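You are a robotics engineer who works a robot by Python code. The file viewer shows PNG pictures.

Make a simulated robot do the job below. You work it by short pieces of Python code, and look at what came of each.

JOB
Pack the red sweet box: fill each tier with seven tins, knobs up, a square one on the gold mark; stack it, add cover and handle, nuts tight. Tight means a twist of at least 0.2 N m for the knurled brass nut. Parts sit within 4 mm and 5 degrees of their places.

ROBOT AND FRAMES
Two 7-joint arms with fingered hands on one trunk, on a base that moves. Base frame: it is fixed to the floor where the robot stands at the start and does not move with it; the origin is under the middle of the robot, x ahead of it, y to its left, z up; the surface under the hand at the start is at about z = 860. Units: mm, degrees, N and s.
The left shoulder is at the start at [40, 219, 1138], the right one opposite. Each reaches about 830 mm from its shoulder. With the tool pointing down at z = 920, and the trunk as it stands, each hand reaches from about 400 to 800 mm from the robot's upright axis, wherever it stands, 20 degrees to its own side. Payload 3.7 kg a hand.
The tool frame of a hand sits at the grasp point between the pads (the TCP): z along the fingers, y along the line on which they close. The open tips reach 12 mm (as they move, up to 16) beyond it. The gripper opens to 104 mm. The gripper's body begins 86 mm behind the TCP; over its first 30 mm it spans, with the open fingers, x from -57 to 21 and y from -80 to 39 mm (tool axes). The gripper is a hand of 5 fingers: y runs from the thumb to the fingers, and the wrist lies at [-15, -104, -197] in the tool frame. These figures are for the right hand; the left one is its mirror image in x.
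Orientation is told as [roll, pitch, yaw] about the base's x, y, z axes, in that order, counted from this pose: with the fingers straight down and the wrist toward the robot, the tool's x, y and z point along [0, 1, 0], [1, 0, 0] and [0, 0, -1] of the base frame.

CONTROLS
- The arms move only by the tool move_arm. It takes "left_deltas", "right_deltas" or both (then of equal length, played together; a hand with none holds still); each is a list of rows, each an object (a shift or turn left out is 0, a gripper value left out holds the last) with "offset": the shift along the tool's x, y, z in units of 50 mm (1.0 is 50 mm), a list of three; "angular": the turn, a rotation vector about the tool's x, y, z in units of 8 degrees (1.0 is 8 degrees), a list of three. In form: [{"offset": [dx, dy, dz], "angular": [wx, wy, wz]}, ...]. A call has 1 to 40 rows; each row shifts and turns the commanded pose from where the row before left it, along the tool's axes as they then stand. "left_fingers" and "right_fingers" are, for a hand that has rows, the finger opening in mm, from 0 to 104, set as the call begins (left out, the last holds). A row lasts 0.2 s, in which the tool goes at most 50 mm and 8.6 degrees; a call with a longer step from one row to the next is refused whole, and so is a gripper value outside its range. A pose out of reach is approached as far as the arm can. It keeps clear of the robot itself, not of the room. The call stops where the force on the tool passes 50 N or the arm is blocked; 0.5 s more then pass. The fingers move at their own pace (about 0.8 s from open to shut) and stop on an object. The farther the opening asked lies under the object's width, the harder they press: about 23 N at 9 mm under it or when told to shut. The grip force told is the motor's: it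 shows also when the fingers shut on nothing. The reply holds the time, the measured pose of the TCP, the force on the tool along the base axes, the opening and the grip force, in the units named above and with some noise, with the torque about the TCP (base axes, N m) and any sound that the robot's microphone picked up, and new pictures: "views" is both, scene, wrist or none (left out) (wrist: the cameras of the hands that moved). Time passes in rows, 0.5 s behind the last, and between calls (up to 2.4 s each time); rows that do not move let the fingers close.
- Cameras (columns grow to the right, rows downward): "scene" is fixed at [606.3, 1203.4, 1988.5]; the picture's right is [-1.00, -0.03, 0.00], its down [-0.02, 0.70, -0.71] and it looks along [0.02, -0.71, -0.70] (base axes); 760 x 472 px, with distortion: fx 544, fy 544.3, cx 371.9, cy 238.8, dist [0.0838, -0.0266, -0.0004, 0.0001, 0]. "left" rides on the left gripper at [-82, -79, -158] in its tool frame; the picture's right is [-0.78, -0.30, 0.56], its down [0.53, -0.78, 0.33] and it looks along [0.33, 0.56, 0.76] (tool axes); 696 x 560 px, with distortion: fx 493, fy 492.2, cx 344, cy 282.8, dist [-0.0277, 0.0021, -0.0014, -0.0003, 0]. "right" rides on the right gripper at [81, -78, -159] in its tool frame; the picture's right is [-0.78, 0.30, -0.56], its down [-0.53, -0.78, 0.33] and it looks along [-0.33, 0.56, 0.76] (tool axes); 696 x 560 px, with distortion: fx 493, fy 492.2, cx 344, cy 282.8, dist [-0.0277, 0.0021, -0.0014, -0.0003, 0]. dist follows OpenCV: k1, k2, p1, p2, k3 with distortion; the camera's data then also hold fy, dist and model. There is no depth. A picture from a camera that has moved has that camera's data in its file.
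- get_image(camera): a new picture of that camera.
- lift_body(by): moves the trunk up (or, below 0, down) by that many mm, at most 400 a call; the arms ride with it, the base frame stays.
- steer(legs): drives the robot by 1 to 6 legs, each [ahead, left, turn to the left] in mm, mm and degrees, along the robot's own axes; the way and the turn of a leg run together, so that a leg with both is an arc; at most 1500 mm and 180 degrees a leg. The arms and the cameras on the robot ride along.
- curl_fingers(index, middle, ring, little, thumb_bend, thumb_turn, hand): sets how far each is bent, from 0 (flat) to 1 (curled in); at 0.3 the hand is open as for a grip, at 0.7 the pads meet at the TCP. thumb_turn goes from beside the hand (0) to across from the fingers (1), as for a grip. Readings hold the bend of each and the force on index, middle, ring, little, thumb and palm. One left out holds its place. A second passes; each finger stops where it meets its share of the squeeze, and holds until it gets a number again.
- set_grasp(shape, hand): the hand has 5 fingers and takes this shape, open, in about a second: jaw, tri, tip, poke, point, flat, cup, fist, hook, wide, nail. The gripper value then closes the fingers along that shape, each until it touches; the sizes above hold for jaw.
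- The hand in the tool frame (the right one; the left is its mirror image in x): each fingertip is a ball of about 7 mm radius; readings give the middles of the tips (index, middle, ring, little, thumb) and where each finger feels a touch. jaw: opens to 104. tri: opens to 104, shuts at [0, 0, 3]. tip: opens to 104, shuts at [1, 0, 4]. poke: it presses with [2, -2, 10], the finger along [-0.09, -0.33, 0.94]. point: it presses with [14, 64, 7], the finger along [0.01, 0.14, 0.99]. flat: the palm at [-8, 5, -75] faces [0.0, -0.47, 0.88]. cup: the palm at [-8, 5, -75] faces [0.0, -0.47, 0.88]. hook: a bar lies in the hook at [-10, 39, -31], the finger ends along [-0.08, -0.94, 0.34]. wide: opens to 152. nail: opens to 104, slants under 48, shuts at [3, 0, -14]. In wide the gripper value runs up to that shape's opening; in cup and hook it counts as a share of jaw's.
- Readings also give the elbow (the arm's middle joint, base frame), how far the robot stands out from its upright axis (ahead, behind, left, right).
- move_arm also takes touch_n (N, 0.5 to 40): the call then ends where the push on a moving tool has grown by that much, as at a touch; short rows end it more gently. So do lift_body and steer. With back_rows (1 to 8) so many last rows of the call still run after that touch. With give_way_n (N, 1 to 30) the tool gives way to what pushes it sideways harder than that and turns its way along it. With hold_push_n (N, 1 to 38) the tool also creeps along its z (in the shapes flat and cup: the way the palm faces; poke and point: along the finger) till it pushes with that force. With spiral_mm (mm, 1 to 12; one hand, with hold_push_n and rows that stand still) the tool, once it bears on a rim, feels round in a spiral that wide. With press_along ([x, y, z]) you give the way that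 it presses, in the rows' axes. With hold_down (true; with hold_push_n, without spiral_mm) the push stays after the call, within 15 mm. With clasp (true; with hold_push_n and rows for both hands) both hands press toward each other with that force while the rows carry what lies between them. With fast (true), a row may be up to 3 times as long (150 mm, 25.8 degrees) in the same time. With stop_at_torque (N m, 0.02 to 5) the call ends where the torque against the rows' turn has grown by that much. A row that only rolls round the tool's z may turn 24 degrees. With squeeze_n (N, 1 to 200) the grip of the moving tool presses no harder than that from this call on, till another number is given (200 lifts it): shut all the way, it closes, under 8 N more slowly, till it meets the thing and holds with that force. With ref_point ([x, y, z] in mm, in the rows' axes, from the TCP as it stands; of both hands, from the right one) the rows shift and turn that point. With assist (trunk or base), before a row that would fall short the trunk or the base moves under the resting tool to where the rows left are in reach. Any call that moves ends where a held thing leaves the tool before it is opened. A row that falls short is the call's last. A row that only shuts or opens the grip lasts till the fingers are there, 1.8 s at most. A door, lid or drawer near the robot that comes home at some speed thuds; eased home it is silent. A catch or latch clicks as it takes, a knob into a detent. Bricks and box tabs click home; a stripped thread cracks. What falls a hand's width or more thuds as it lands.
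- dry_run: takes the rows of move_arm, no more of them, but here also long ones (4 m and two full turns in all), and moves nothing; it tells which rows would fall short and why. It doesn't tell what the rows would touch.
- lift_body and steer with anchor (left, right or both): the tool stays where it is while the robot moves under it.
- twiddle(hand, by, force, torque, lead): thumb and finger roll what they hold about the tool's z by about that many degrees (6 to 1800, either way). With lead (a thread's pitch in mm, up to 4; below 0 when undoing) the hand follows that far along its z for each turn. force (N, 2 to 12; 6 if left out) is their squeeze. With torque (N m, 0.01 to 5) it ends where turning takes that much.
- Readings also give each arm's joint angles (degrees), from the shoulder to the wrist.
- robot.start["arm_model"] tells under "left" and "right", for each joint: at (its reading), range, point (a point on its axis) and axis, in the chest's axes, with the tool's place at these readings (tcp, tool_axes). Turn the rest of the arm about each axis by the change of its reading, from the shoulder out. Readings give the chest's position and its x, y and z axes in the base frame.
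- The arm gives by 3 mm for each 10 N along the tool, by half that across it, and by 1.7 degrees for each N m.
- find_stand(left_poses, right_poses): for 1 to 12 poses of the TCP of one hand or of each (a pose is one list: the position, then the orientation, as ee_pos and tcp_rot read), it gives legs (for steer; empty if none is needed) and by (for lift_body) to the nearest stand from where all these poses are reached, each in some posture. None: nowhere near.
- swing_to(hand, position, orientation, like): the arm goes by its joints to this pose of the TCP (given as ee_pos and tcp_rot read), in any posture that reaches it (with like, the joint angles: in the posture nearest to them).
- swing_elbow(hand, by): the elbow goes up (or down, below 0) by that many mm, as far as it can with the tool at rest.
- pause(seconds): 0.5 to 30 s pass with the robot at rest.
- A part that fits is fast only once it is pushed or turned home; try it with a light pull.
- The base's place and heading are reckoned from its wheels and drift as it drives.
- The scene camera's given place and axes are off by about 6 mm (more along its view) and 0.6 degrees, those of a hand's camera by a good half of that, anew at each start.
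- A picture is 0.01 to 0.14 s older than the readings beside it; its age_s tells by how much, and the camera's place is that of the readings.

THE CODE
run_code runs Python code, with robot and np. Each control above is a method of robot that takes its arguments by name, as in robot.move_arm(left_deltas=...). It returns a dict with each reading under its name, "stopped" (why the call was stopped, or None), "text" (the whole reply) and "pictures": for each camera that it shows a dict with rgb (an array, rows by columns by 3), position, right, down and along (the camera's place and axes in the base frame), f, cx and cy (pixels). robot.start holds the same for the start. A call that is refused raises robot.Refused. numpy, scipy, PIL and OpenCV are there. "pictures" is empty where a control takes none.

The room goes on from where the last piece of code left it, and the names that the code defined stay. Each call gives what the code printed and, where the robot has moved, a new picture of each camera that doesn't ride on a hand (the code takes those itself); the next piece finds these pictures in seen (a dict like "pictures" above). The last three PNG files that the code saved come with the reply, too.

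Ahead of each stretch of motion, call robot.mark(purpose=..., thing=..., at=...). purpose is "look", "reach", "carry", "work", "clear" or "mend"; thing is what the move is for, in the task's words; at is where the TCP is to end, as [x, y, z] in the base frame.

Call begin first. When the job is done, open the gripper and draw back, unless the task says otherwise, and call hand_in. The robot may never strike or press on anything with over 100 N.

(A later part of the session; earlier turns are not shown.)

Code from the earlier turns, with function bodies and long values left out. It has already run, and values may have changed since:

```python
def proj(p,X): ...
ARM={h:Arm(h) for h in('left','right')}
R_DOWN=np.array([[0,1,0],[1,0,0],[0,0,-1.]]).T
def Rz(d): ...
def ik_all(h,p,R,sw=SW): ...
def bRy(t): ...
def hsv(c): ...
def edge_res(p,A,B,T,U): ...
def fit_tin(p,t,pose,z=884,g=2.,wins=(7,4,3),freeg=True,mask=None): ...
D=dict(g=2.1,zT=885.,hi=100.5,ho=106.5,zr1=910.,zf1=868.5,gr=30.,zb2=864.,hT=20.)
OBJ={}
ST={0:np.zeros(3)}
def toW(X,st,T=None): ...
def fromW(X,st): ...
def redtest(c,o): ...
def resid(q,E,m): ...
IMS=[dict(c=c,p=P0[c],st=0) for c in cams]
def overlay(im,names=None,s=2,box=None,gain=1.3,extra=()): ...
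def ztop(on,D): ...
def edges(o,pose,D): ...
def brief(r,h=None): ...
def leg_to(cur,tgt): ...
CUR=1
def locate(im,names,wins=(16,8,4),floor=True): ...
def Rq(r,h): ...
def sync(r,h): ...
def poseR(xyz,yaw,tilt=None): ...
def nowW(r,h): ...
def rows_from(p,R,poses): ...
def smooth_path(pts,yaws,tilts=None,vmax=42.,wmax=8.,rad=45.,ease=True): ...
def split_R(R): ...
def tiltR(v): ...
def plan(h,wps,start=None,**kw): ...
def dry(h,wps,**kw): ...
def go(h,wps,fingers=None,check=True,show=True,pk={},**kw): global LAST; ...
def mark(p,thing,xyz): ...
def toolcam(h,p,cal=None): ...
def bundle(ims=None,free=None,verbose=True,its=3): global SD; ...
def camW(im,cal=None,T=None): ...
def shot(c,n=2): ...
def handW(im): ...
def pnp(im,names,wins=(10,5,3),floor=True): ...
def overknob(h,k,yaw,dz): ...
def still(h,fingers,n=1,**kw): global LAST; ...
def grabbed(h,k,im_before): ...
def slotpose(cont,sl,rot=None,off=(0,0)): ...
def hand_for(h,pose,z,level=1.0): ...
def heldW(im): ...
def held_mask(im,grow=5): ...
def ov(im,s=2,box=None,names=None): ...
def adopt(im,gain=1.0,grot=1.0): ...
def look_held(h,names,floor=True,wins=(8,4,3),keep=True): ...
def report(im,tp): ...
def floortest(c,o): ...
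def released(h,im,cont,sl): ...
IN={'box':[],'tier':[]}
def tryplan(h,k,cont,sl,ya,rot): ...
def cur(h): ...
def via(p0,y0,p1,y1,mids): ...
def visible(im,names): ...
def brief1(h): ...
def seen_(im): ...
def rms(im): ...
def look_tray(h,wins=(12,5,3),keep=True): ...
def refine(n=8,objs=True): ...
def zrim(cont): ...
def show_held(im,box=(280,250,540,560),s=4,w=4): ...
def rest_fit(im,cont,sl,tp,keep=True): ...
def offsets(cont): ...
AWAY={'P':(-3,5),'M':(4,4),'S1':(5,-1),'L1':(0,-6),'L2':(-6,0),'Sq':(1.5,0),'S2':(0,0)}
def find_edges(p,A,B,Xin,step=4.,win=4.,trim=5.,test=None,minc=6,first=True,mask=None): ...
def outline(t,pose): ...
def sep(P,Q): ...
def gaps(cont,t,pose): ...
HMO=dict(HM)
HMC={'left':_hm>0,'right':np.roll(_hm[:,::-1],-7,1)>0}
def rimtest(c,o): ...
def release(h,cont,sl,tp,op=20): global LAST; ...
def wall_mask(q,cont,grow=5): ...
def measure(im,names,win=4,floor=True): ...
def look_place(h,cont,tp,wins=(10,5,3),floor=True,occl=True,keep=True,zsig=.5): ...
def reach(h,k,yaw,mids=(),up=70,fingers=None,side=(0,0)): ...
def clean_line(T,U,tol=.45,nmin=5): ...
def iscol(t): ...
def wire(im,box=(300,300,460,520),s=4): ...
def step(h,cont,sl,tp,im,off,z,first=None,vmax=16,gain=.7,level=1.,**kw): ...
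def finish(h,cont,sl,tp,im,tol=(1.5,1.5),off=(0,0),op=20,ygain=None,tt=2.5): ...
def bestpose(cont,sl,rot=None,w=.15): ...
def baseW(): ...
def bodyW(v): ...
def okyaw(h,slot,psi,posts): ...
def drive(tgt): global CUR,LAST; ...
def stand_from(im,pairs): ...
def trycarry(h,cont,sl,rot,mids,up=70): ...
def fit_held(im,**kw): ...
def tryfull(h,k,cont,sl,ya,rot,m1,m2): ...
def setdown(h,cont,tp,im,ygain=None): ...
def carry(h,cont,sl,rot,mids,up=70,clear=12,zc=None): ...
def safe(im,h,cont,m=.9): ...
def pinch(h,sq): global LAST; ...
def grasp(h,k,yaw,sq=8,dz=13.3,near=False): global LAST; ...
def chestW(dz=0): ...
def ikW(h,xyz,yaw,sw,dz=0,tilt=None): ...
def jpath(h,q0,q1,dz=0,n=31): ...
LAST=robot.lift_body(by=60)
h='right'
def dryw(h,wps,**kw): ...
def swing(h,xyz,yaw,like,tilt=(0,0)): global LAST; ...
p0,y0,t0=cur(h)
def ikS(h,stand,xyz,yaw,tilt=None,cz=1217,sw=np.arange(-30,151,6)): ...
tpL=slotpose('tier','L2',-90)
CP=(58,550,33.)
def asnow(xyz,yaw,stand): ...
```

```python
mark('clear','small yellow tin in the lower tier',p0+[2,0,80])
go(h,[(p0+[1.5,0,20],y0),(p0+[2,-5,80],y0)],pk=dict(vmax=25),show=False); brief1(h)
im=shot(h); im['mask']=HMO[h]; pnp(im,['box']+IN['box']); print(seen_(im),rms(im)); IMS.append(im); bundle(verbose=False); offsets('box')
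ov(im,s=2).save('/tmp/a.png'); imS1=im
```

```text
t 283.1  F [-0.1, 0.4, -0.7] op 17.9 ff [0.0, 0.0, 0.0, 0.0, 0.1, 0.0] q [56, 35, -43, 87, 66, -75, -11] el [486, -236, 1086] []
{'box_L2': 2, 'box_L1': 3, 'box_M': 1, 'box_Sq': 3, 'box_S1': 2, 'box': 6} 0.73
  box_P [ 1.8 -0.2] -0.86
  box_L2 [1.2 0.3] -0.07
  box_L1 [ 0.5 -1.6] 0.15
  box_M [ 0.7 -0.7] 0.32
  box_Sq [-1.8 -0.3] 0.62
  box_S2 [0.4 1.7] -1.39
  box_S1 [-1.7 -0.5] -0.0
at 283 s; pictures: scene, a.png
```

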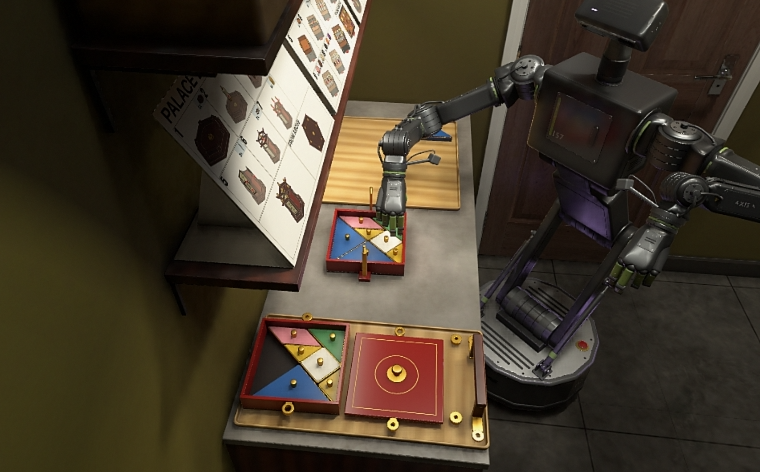

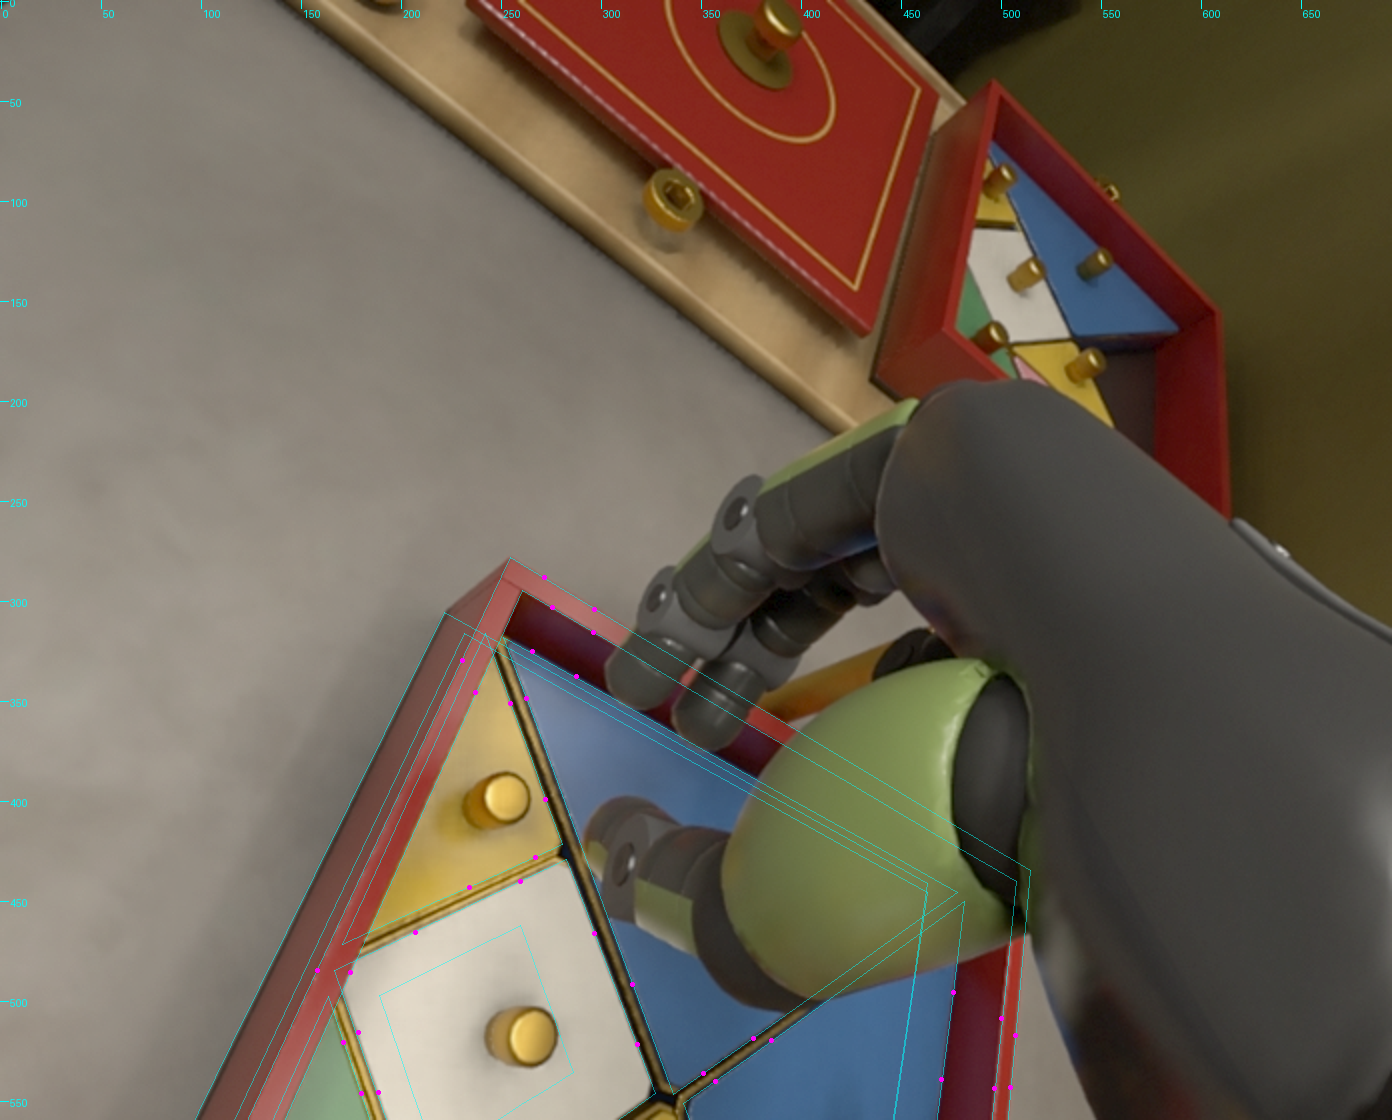

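```python
reach(h,'Bn2',78,mids=[(520,-20,1000)],up=0,fingers=26)
im=look_tray(h,keep=False,wins=(12,5,3)); print(seen_(im),rms(im),im['n'].round(2)); print((handW(im)[0]-overknob(h,'Bn2',78,44)).round(1),proj(camW(im),np.r_[OBJ['Bn2']['pose'][:2],D['zT']+15.5]).round(1))
ov(im,s=2).save('/tmp/a.png')
```

```text
t 287.8  F [0.6, 0.8, 0.1] op 27.8 ff [0.1, 0.0, 0.0, 0.1, 0.0, 0.0] q [71, 134, -109, 95, 146, -60, -106] el [209, -570, 1280] []
{'Bn2': 3} 0.06 [ 1.18  0.11  0.81  0.   -0.02 -0.  ]
[ 2.1 -0.4 -1.5] [294.6 389.6]
at 288 s; pictures: scene, a.png
```

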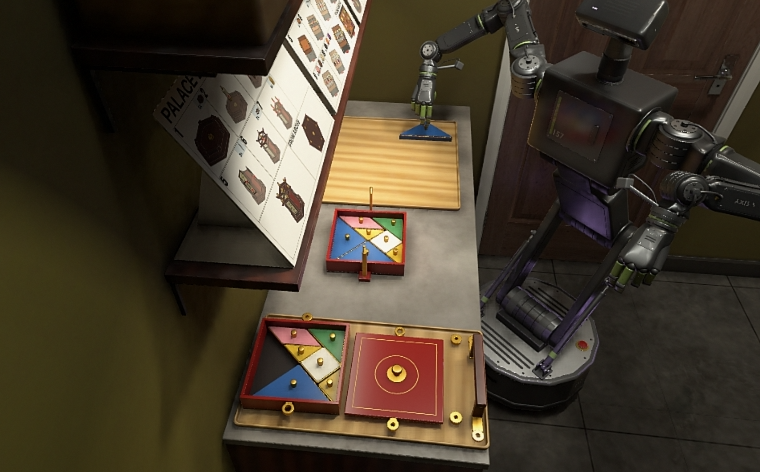

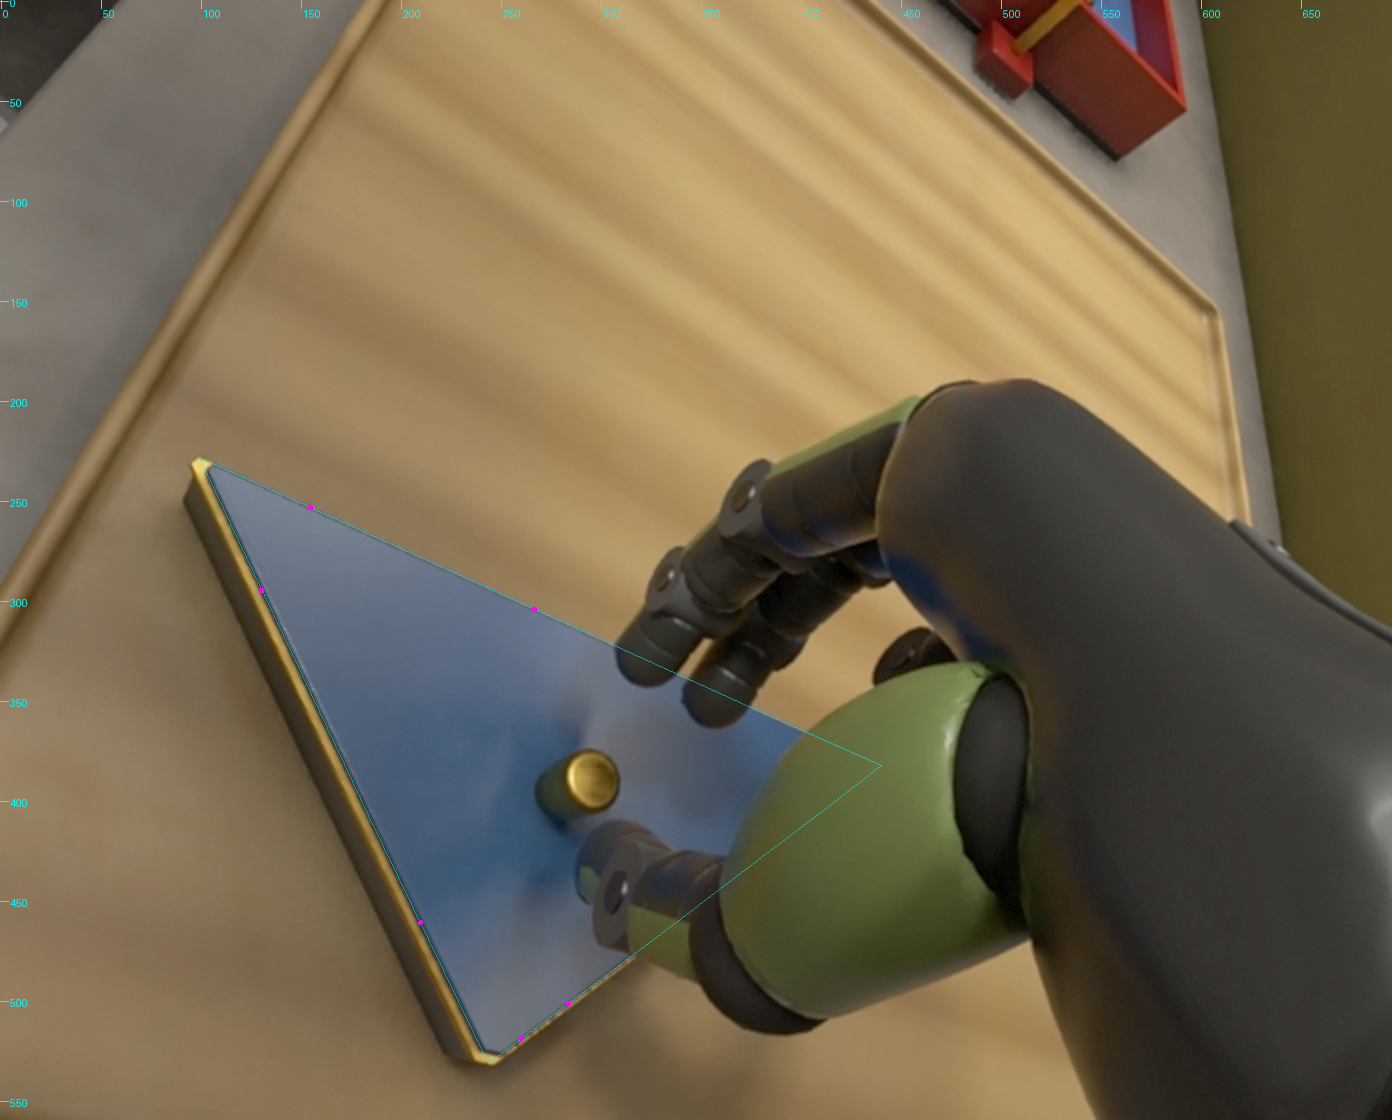

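```python
k='Bn2'; yaw=78; dz=13.3
a=overknob(h,k,yaw,13); e,ye=asnow(np.r_[tpL[:2],905],yaw-90,CP)
dryw(h,[(a,yaw),(a+[0,0,130],yaw),(e+[0,0,110],ye),(e,ye)],vmax=36,wmax=7,rad=10,ease=False)
adopt(im,gain=.7); go(h,[(overknob(h,k,yaw,dz+14),yaw),(overknob(h,k,yaw,dz),yaw)],pk=dict(vmax=14,rad=8),show=False); brief1(h)
im1=look_tray(h,wins=(6,3),keep=False); e=handW(im1)[0]-overknob(h,k,yaw,dz); print('  at knob, off',e.round(1),seen_(im1),rms(im1),proj(camW(im1),np.r_[OBJ[k]['pose'][:2],D['zT']+15.5]).round(1))
if np.linalg.norm(e[:2])<2.0 and e[2]<1.2 and LAST[h+'_force'][2]<4:
    pinch(h,8); grabbed(h,k,im1); im=shot(h); fit_held(im,tsig=1); wire(im,box=(80,180,500,540),s=2).save('/tmp/a.png')
else: ov(im1,s=2).save('/tmp/a.png')
```

```text
23 every row is in reach | right fingertips at the last pose, as now bent (base frame): [[848.0, -76.0, 900.0], [846.0, -94.0, 900.0], [818.0, -108.0, 960.0], [815.0, -118.0, 966.0], [806.0, -81.0, 902.0]]
  adopt [ 2.1 -0.5 -1.5] [0.28 0.04 0.49] vs reading [0.5 0.  0.6] n [1.2 0.1 0.8]
 t 288.8  F [-0.3, -0.7, 3.9] op 28.0 ff [0.3, 0.0, 0.0, 0.0, 3.1, 0.0] q [74, 131, -114, 93, 147, -57, -109] el [216, -569, 1269] []
  at knob, off [ 2.2 -1.  -0.3] {'Bn2': 2} 0.06 [332.7 374.3]
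at 289 s; pictures: scene, a.png
```

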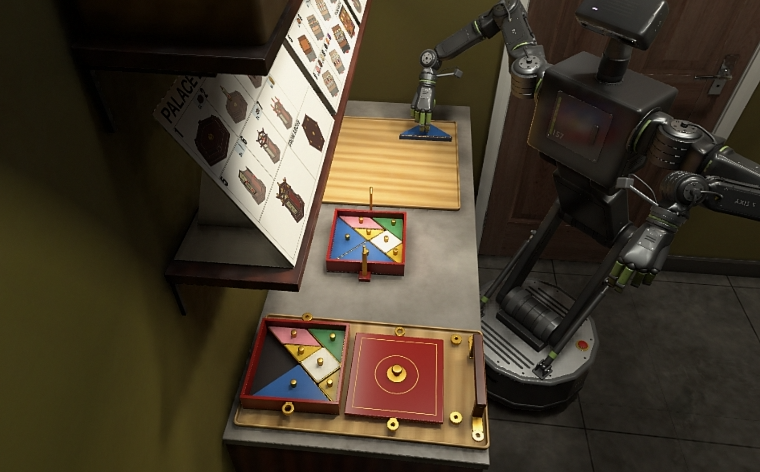

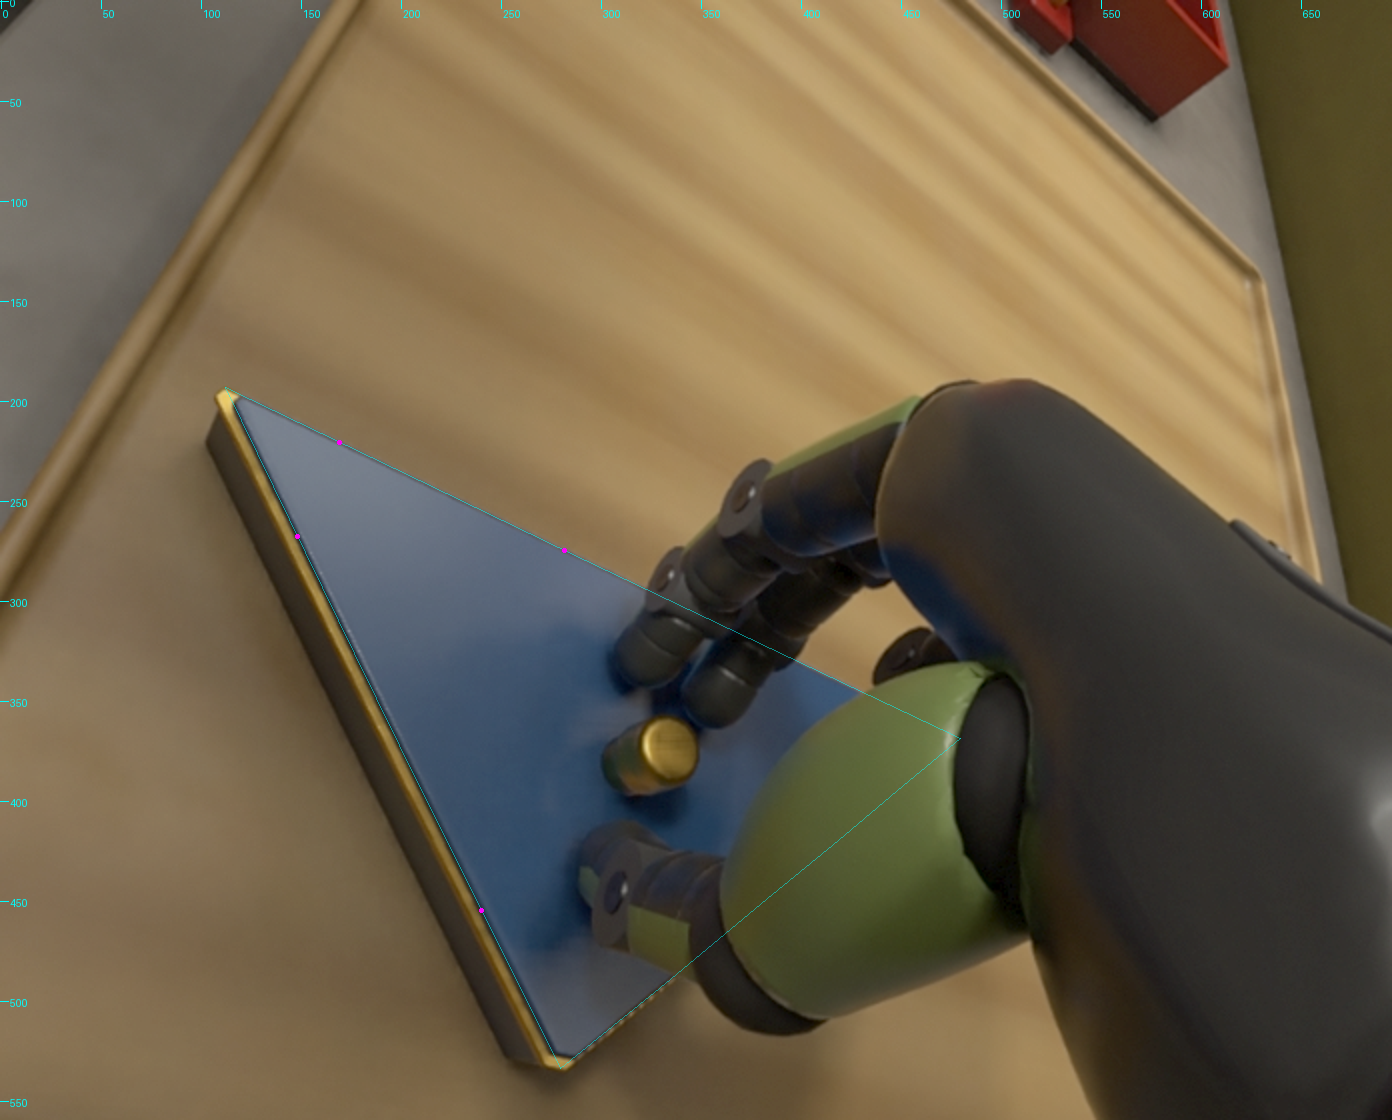

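```python
adopt(im1,gain=.7); go(h,[(overknob(h,k,yaw,dz+.6),yaw)],pk=dict(ease=False),show=False); brief1(h)
im1=look_tray(h,wins=(6,3),keep=False); e=handW(im1)[0]-overknob(h,k,yaw,dz); print('  at knob, off',e.round(1),seen_(im1),rms(im1),proj(camW(im1),np.r_[OBJ[k]['pose'][:2],D['zT']+15.5]).round(1))
if np.linalg.norm(e[:2])<2.2 and e[2]<1.6 and LAST[h+'_force'][2]<4:
    pinch(h,8); grabbed(h,k,im1); im=shot(h); fit_held(im,tsig=1); wire(im,box=(80,180,500,540),s=2).save('/tmp/a.png')
```

```text
adopt [ 2.2 -1.1 -0.3] [ 0.29 -0.11 -0.1 ] vs reading [-0.   0.1  1.9] n [0.  0.1 0. ]
 t 289.5  F [-1.2, 0.0, 1.7] op 24.7 ff [1.3, 0.0, 0.1, 0.1, 0.0, 0.0] q [74, 132, -114, 93, 147, -57, -109] el [214, -570, 1268] []
  at knob, off [ 0.6 -0.5  0.1] {'Bn2': 2} 0.1 [335.4 377. ]
 t 290.8  F [0.0, -1.4, -0.3] op 4.6 ff [4.1, 5.3, 0.1, 0.0, 7.9, 0.1] q [74, 132, -114, 94, 146, -57, -109] el [214, -570, 1270] []
  grip 7.8 [[8.7, 6.4, 4.9], [-7.8, 10.0, 3.0], [0.6, -12.2, 3.3]] [[4.7, 3.4, 3.7], [-4.7, 6.0, 2.9], None, None, [-0.8, -7.4, 3.7]]
  held shift [ 0.4 -0.1  0.  -0.3  0.  -0.1] sd [0.4 0.3 0.2] pts [65, 77, 14] eo [ 0.  0. -0.] rms 0.08 knob [-0.2  0.3  3.4] tilt [0.  0.5]
at 291 s; pictures: scene, a.png
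```

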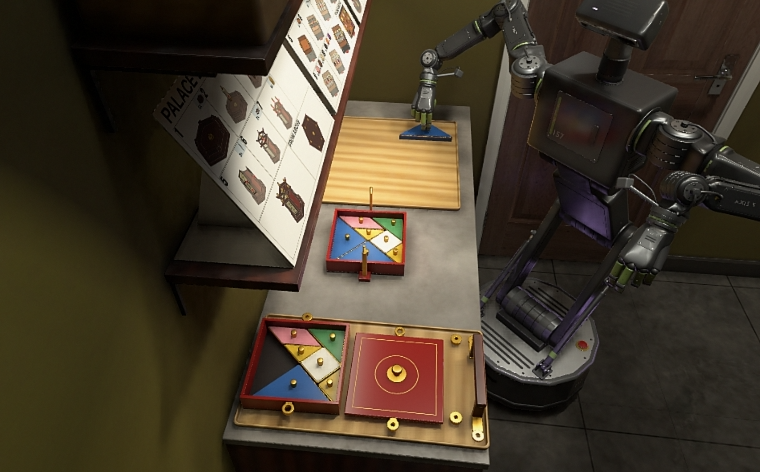

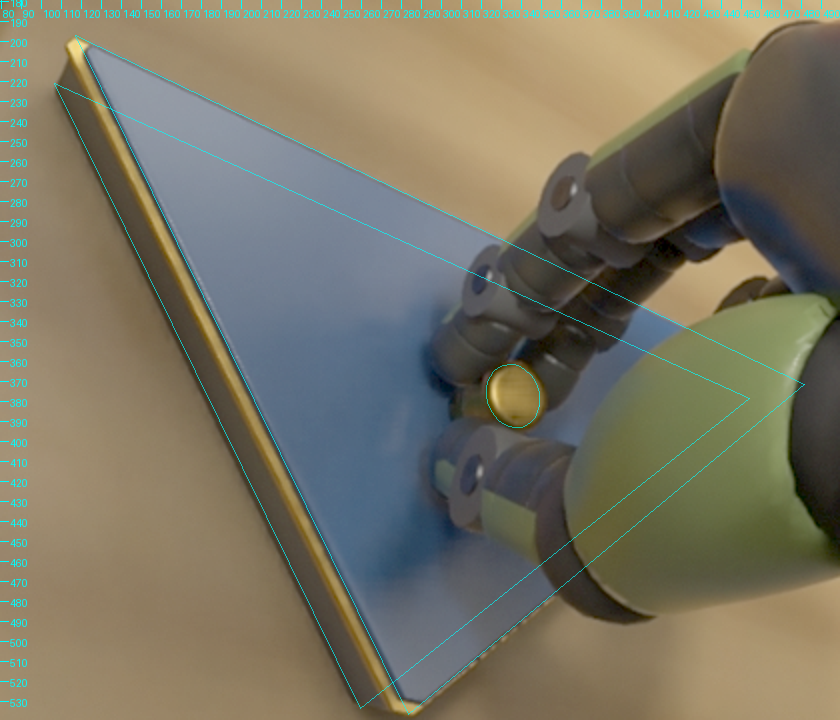

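```python
mark('carry','large blue tin into the upper tier',np.r_[tpL[:2],905])
p0,y0,t0=cur(h); go(h,[(p0+[0,0,22],y0)],pk=dict(vmax=6),show=False); brief1(h); print(LAST['right_grasp_force'],LAST['right_fingertips'])
im=shot(h); fit_held(im,tsig=3)
assert LAST['right_opening']>3 and LAST['right_finger forces'][4]>3
go(h,[(p0+[0,0,60],y0),((500,-430,1040),y0-10)],pk=dict(vmax=25,wmax=5),show=False); brief1(h)
im=shot(h); fit_held(im,tsig=3); wire(im,box=(0,0,696,560),s=2).save('/tmp/a.png')
lg=leg_to(baseW(),CP); print(lg,LAST['stands out'])
```

```text
t 292.1  F [-0.5, 0.3, -0.5] op 5.2 ff [3.6, 4.7, 0.1, 0.1, 7.8, 0.0] q [71, 134, -110, 95, 146, -58, -107] el [205, -568, 1276] []
7.7 [[8.7, 6.4, 4.9], [-9.0, 10.2, 3.7], [-24.9, -4.9, -64.9], [-37.2, -6.0, -69.7], [0.6, -12.2, 3.3]]
  held shift [ 0.3  0.2 -0.  -2.1 -1.5 -2.5] sd [0.5 0.3 0.2] pts [61, 77, 12] eo [0.1 0.  0. ] rms 0.07 knob [-0.5  0.6  3.4] tilt [1.8 2.4]
 t 294.2  F [0.4, 0.2, -1.6] op 4.4 ff [3.2, 4.8, 0.0, 0.0, 7.9, 0.0] q [66, 138, -85, 108, 141, -59, -73] el [191, -558, 1313] []
  held shift [-0.1  0.  -0.  -0.4 -0.3 -0. ] sd [0.4 0.3 0.2] pts [61, 77, 18] eo [0. 0. 0.] rms 0.08 knob [-0.4  0.6  3.4] tilt [2.1 2.8]
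[425.2304368148407, 513.5909631941645, -7.504153221021511] [437.0, 303.0, 602.0, 668.0]
at 294 s; pictures: scene, a.png
```

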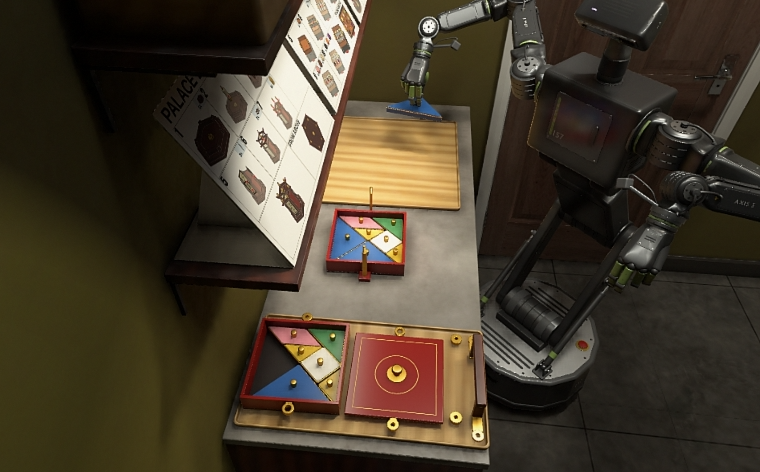

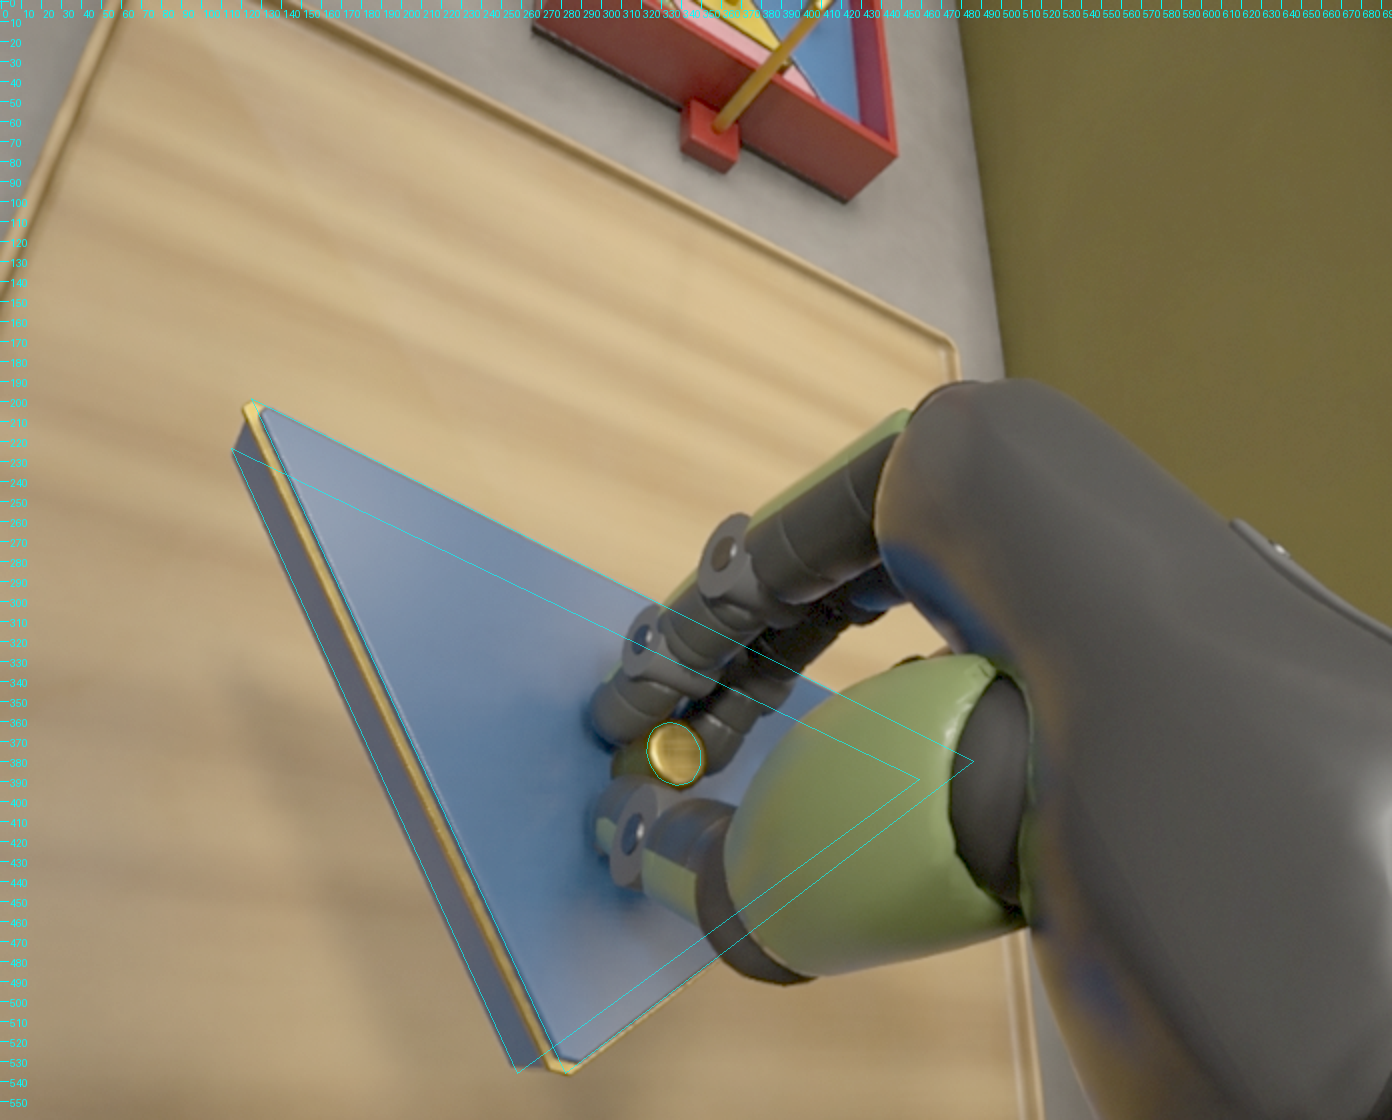

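```python
drive(CP); brief1(h)
im=shot(h); fit_held(im,tsig=3); overlay(im,['box','tier']+IN['tier'],s=2).save('/tmp/a.png')
```

```text
leg [425. 514.  -8.] stopped None base [ 54.8 541.6  33.5] chest z 1218.3
 t 298.3  F [0.7, -0.5, -0.9] op 5.5 ff [4.6, 5.8, 0.0, 0.0, 8.1, 0.0] q [66, 138, -84, 108, 140, -59, -73] el [159, 82, 1312] []
  held shift [ 0.5 -0.  -0.   0.8  0.9 -0.1] sd [0.5 0.4 0.3] pts [61, 78, 7] eo [0.1 0.1 0. ] rms 0.07 knob [-0.9  0.6  3.4] tilt [1.1 2.1]
at 298 s; pictures: scene, a.png
```

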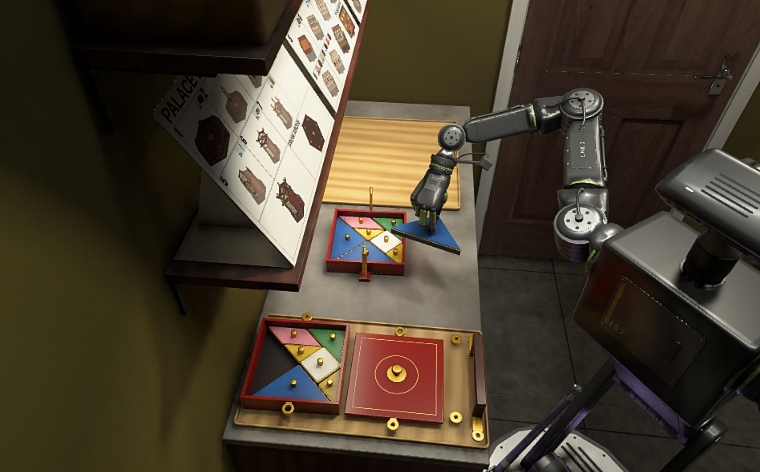

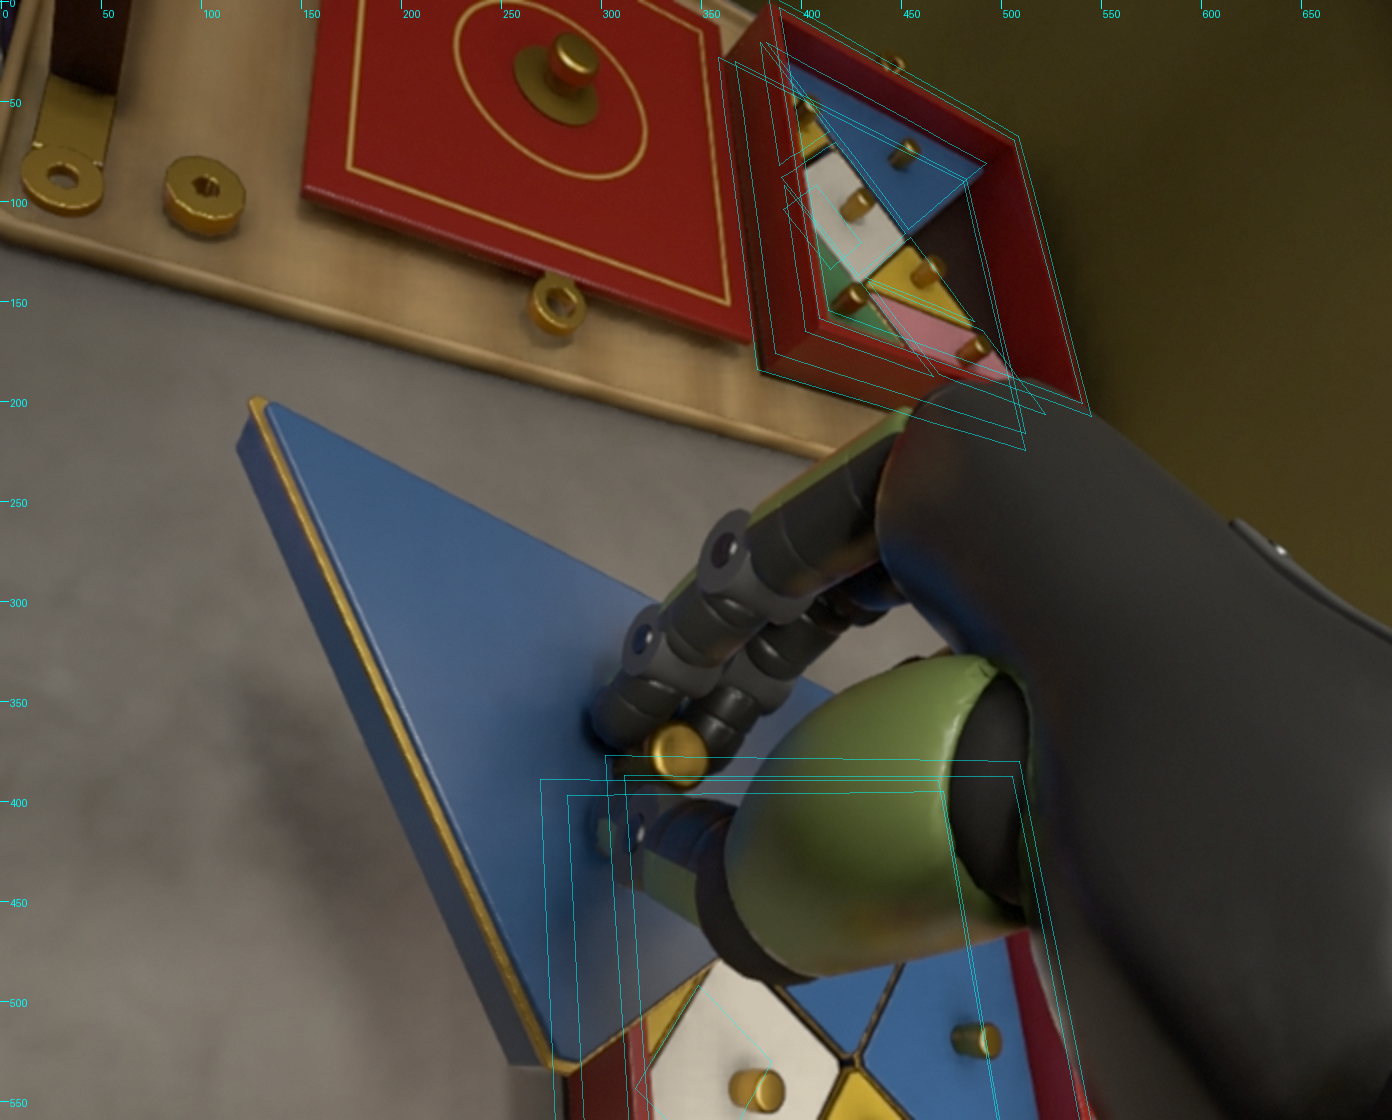

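```python
im['mask']=HMC[h]|held_mask(im)
names=['tier']+IN['tier']+['box','box_Sq','box_L1','box_L2','box_S2']
locate(im,names,wins=(8,5,3),floor=False); pnp(im,names,wins=(4,3),floor=False); print(seen_(im),rms(im),im['n'].round(2)); IMS.append(im); bundle(verbose=False); print(ST[CUR],baseW()); imC=im
ov(im,s=2).save('/tmp/a.png')
p0,y0,t0=cur(h); print(p0,y0)
tp=slotpose('tier','L2',-90); wp=hand_for(h,slotpose('tier','L2',-90,off=AWAY['L2']),zrim('tier')+21+16,level=0); print(wp)
top=np.r_[wp[0][:2]+[-15,0],1000]
dryw(h,via(p0,y0,top,wp[1],[(620,330,1040)])+[wp,(wp[0]+[5,0,-50],wp[1])])
```

```text
stand [-19.92   9.33   1.34] {'tier_L1': 3, 'tier_P': 2, 'tier_M': 1, 'tier_Sq': 4, 'tier_S1': 1, 'tier_S2': 3, 'box_Sq': 1, 'box_L1': 1, 'box_L2': 3, 'tier': 8, 'box': 2}
{'tier_L1': 3, 'tier_P': 2, 'tier_M': 1, 'tier_Sq': 4, 'tier_S1': 1, 'tier_S2': 3, 'box_Sq': 3, 'box_L1': 2, 'box_L2': 3, 'box_S2': 2, 'tier': 8, 'box': 2} 0.35 [-1.38  1.51 -3.95 -0.04 -0.02 -0.11]
[-22.6339372    7.03084051   1.29846094] [ 53.7660628  547.03084051  33.29846094]
[ 482.24653602  177.64556187 1037.8       ] 60.498460944004876
(array([849.98449048, 500.80279147, 962.80384842]), np.float64(-9.063003132347689), array([ 0., -0., -0.]))
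15 every row is in reach | right fingertips at the last pose, as now bent (base frame): [[883.0, 482.0, 908.0], [883.0, 464.0, 908.0], [867.0, 451.0, 977.0], [863.0, 439.0, 982.0], [864.0, 476.0, 909.0]]
at 298 s; pictures: scene, a.png
```

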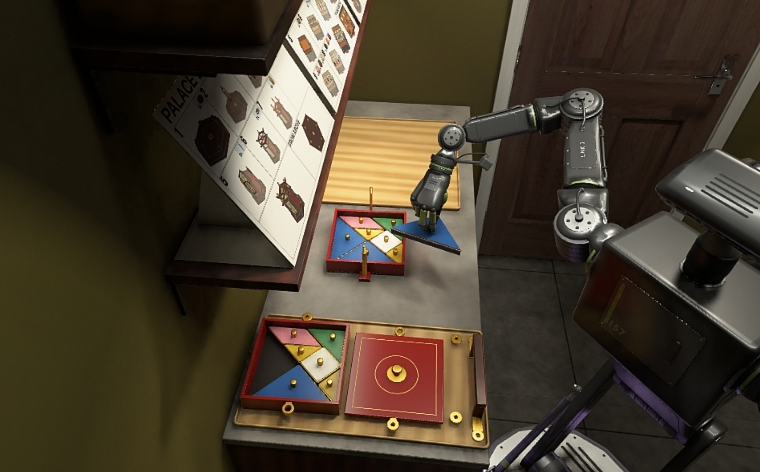

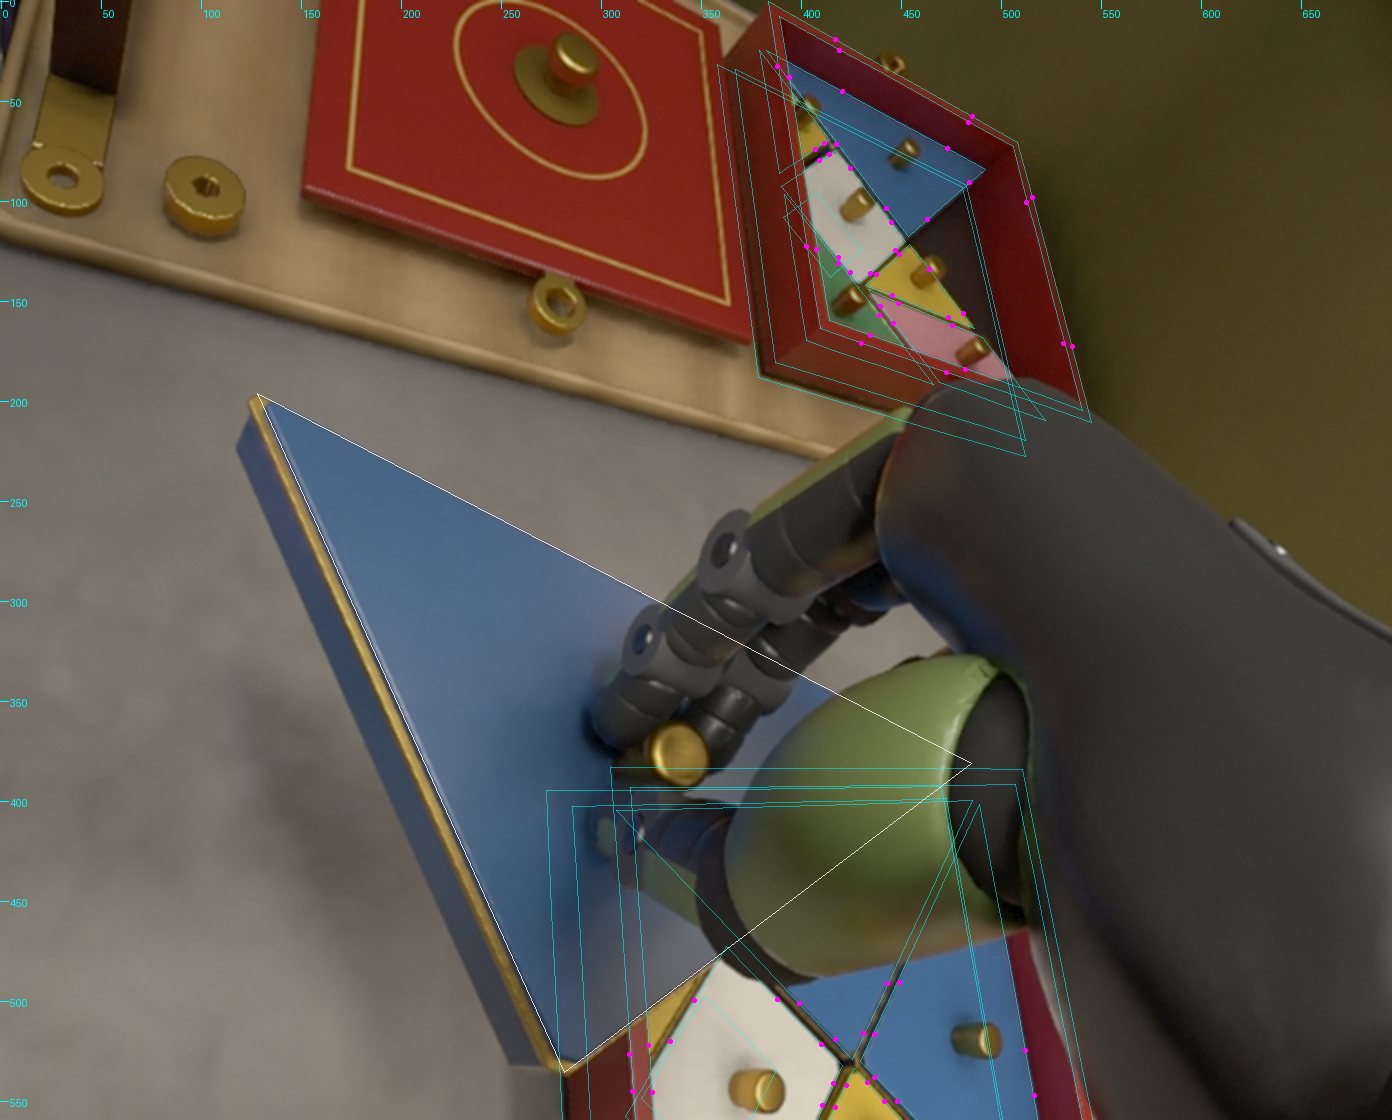

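```python
cont,sl='tier','L2'
mark('carry','large blue tin into the upper tier',hand_for(h,tp,ztop(cont,D))[0])
wp=hand_for(h,slotpose('tier','L2',-90,off=AWAY['L2']),zrim('tier')+21+16,level=.8)
r=go(h,via(p0,y0,top,wp[1],[(620,330,1040)])+[wp],show=False,pk=dict(vmax=34,wmax=6)); brief1(h)
im=look_place(h,cont,tp); bundle(verbose=False); offsets('tier'); report(im,tp); tp=bestpose(cont,sl,-90)
ov(im,s=2).save('/tmp/a.png')
```

```text
t 303.4  F [0.1, -1.0, -1.3] op 4.3 ff [3.8, 5.8, 0.0, 0.1, 7.1, 0.0] q [64, 46, -51, 62, 36, -73, 53] el [508, 320, 1124] []
  held shift [ 0.2 -0.2 -0.3 -2.2 -1.1 -1. ] sd [0.4 0.3 0.2] pts [45, 69, 20] eo [0.2 0.1 0.1] rms 0.15 knob [-1.   0.3  3.4] tilt [2.4 4.2]
  tin off [-5.84  0.13] yaw -0.78 z 948.6 tilt [2.9 1.1] seen {'tier_L1': 3, 'tier_P': 2, 'tier_S2': 1, 'tier': 3} res 0.99
  tier_L1 [ 0.4 -0.4] -0.84
  tier_P [0.  0.7] -1.39
  tier_M [ 0.9 -1. ] -0.42
  tier_Sq [-0.8 -1.6] -0.44
  tier_S1 [-0.7  1.5] 0.21
  tier_S2 [-0.9  0. ] -0.4
  tin off [-5.94  0.22] yaw -0.78 z 948.7 tilt [2.9 1.1] seen {'tier_L1': 3, 'tier_P': 2, 'tier_S2': 1, 'tier': 3} res 0.95
  best [ 0.36 -0.82 -0.  ] {'wall': 1.8, 'L1': 2.5, 'P': 2.9, 'Sq': 8.4, 'S2': 3.8}
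at 303 s; pictures: scene, a.png
```

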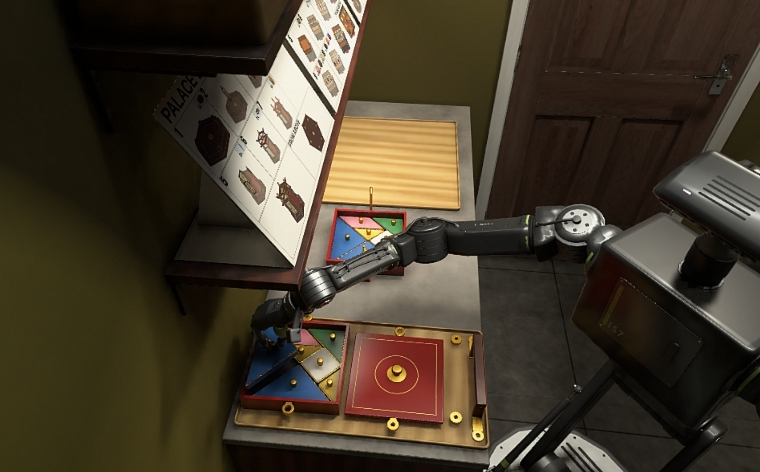

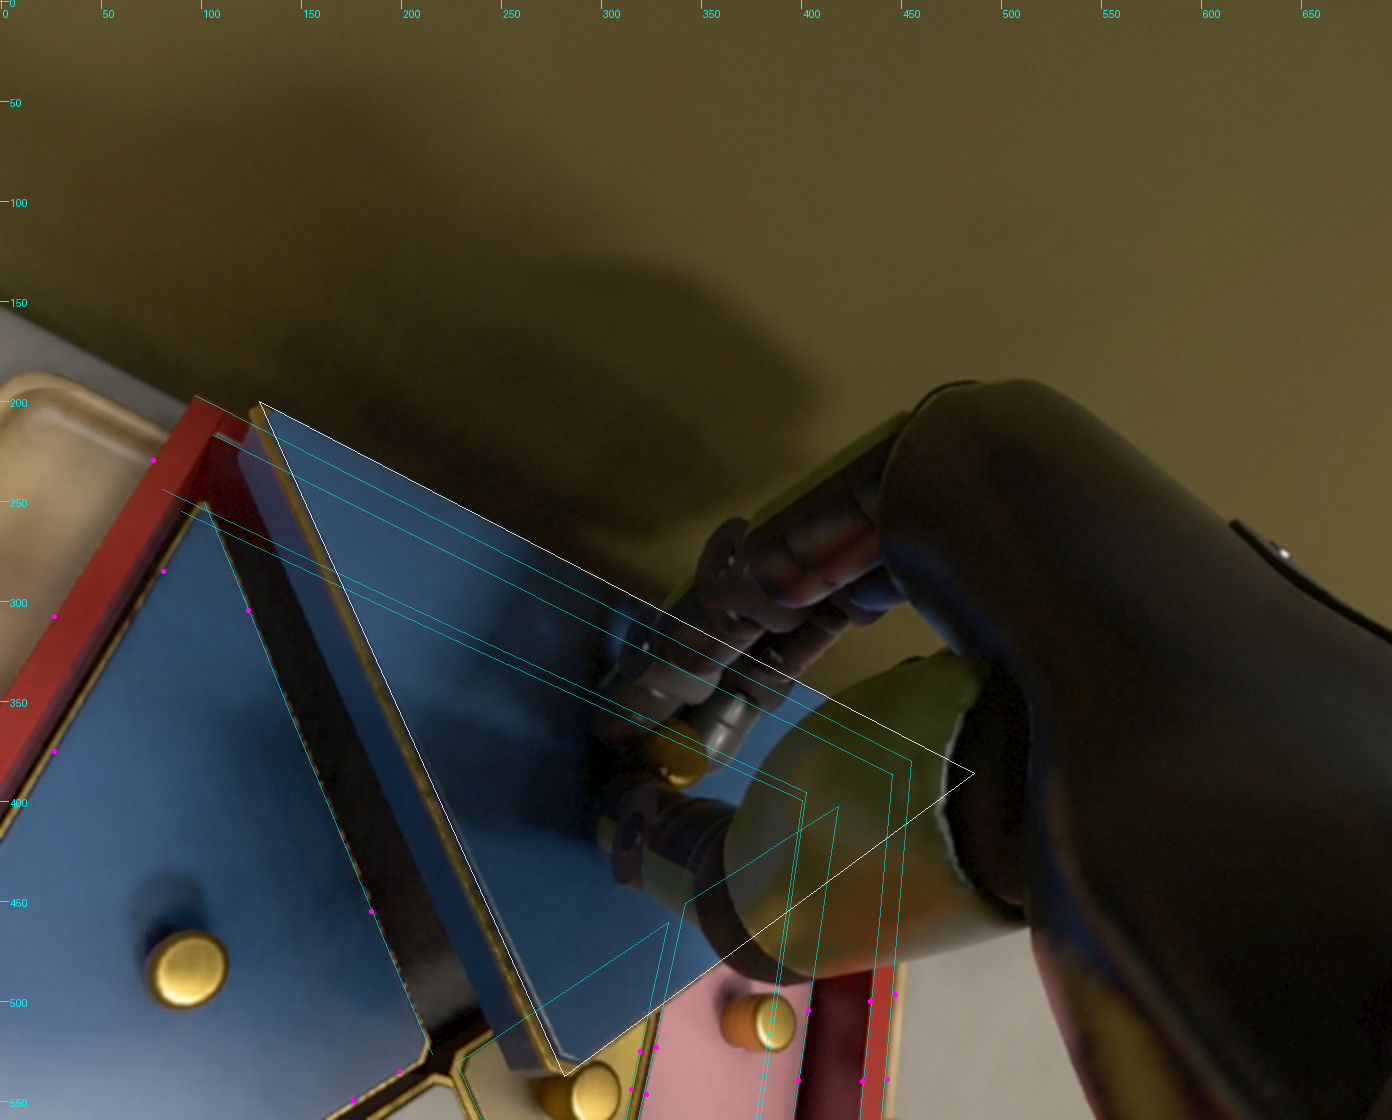

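```python
print({k:v.round(1) for k,v in im['r'].items()}); print({k:v[:,[0,2,3]].round(1).tolist() for k,v in im['m'].items()}); print(im['n'].round(2))
ov(im,s=4,box=(0,180,300,400)).save('/tmp/a.png'); ov(im,s=4,box=(160,420,470,560)).save('/tmp/b.png')
```

```text
{'tier': array([ 0.1,  0.1,  1.7,  2. , -0.5, -0.5]), 'tier_L1': array([-0.1, -0.1, -1.6, -1.7, -0.4, -0. ]), 'tier_P': array([-1.1, -1.3,  0.1, -0.2]), 'tier_S2': array([-0.4, -0.3])}
{'tier_L1': [[0.0, 81.0, 285.0], [0.0, 26.6, 375.3], [1.0, 176.5, 549.6], [1.0, 199.2, 535.2], [2.0, 185.3, 455.2], [2.0, 123.9, 305.0]], 'tier_P': [[0.0, 327.7, 523.1], [0.0, 322.7, 546.6], [2.0, 398.9, 540.0], [2.0, 403.7, 504.8]], 'tier_S2': [[0.0, 315.3, 544.5], [0.0, 319.5, 525.2]], 'tier': [[0.0, 76.4, 229.6], [0.0, 26.8, 307.7], [2.0, 443.4, 539.4], [2.0, 447.5, 496.6], [6.0, 430.9, 540.3], [6.0, 434.8, 500.0]]}
[ 0.01  0.65  0.8  -0.    0.02 -0.01]
at 303 s; pictures: a.png, b.png
```

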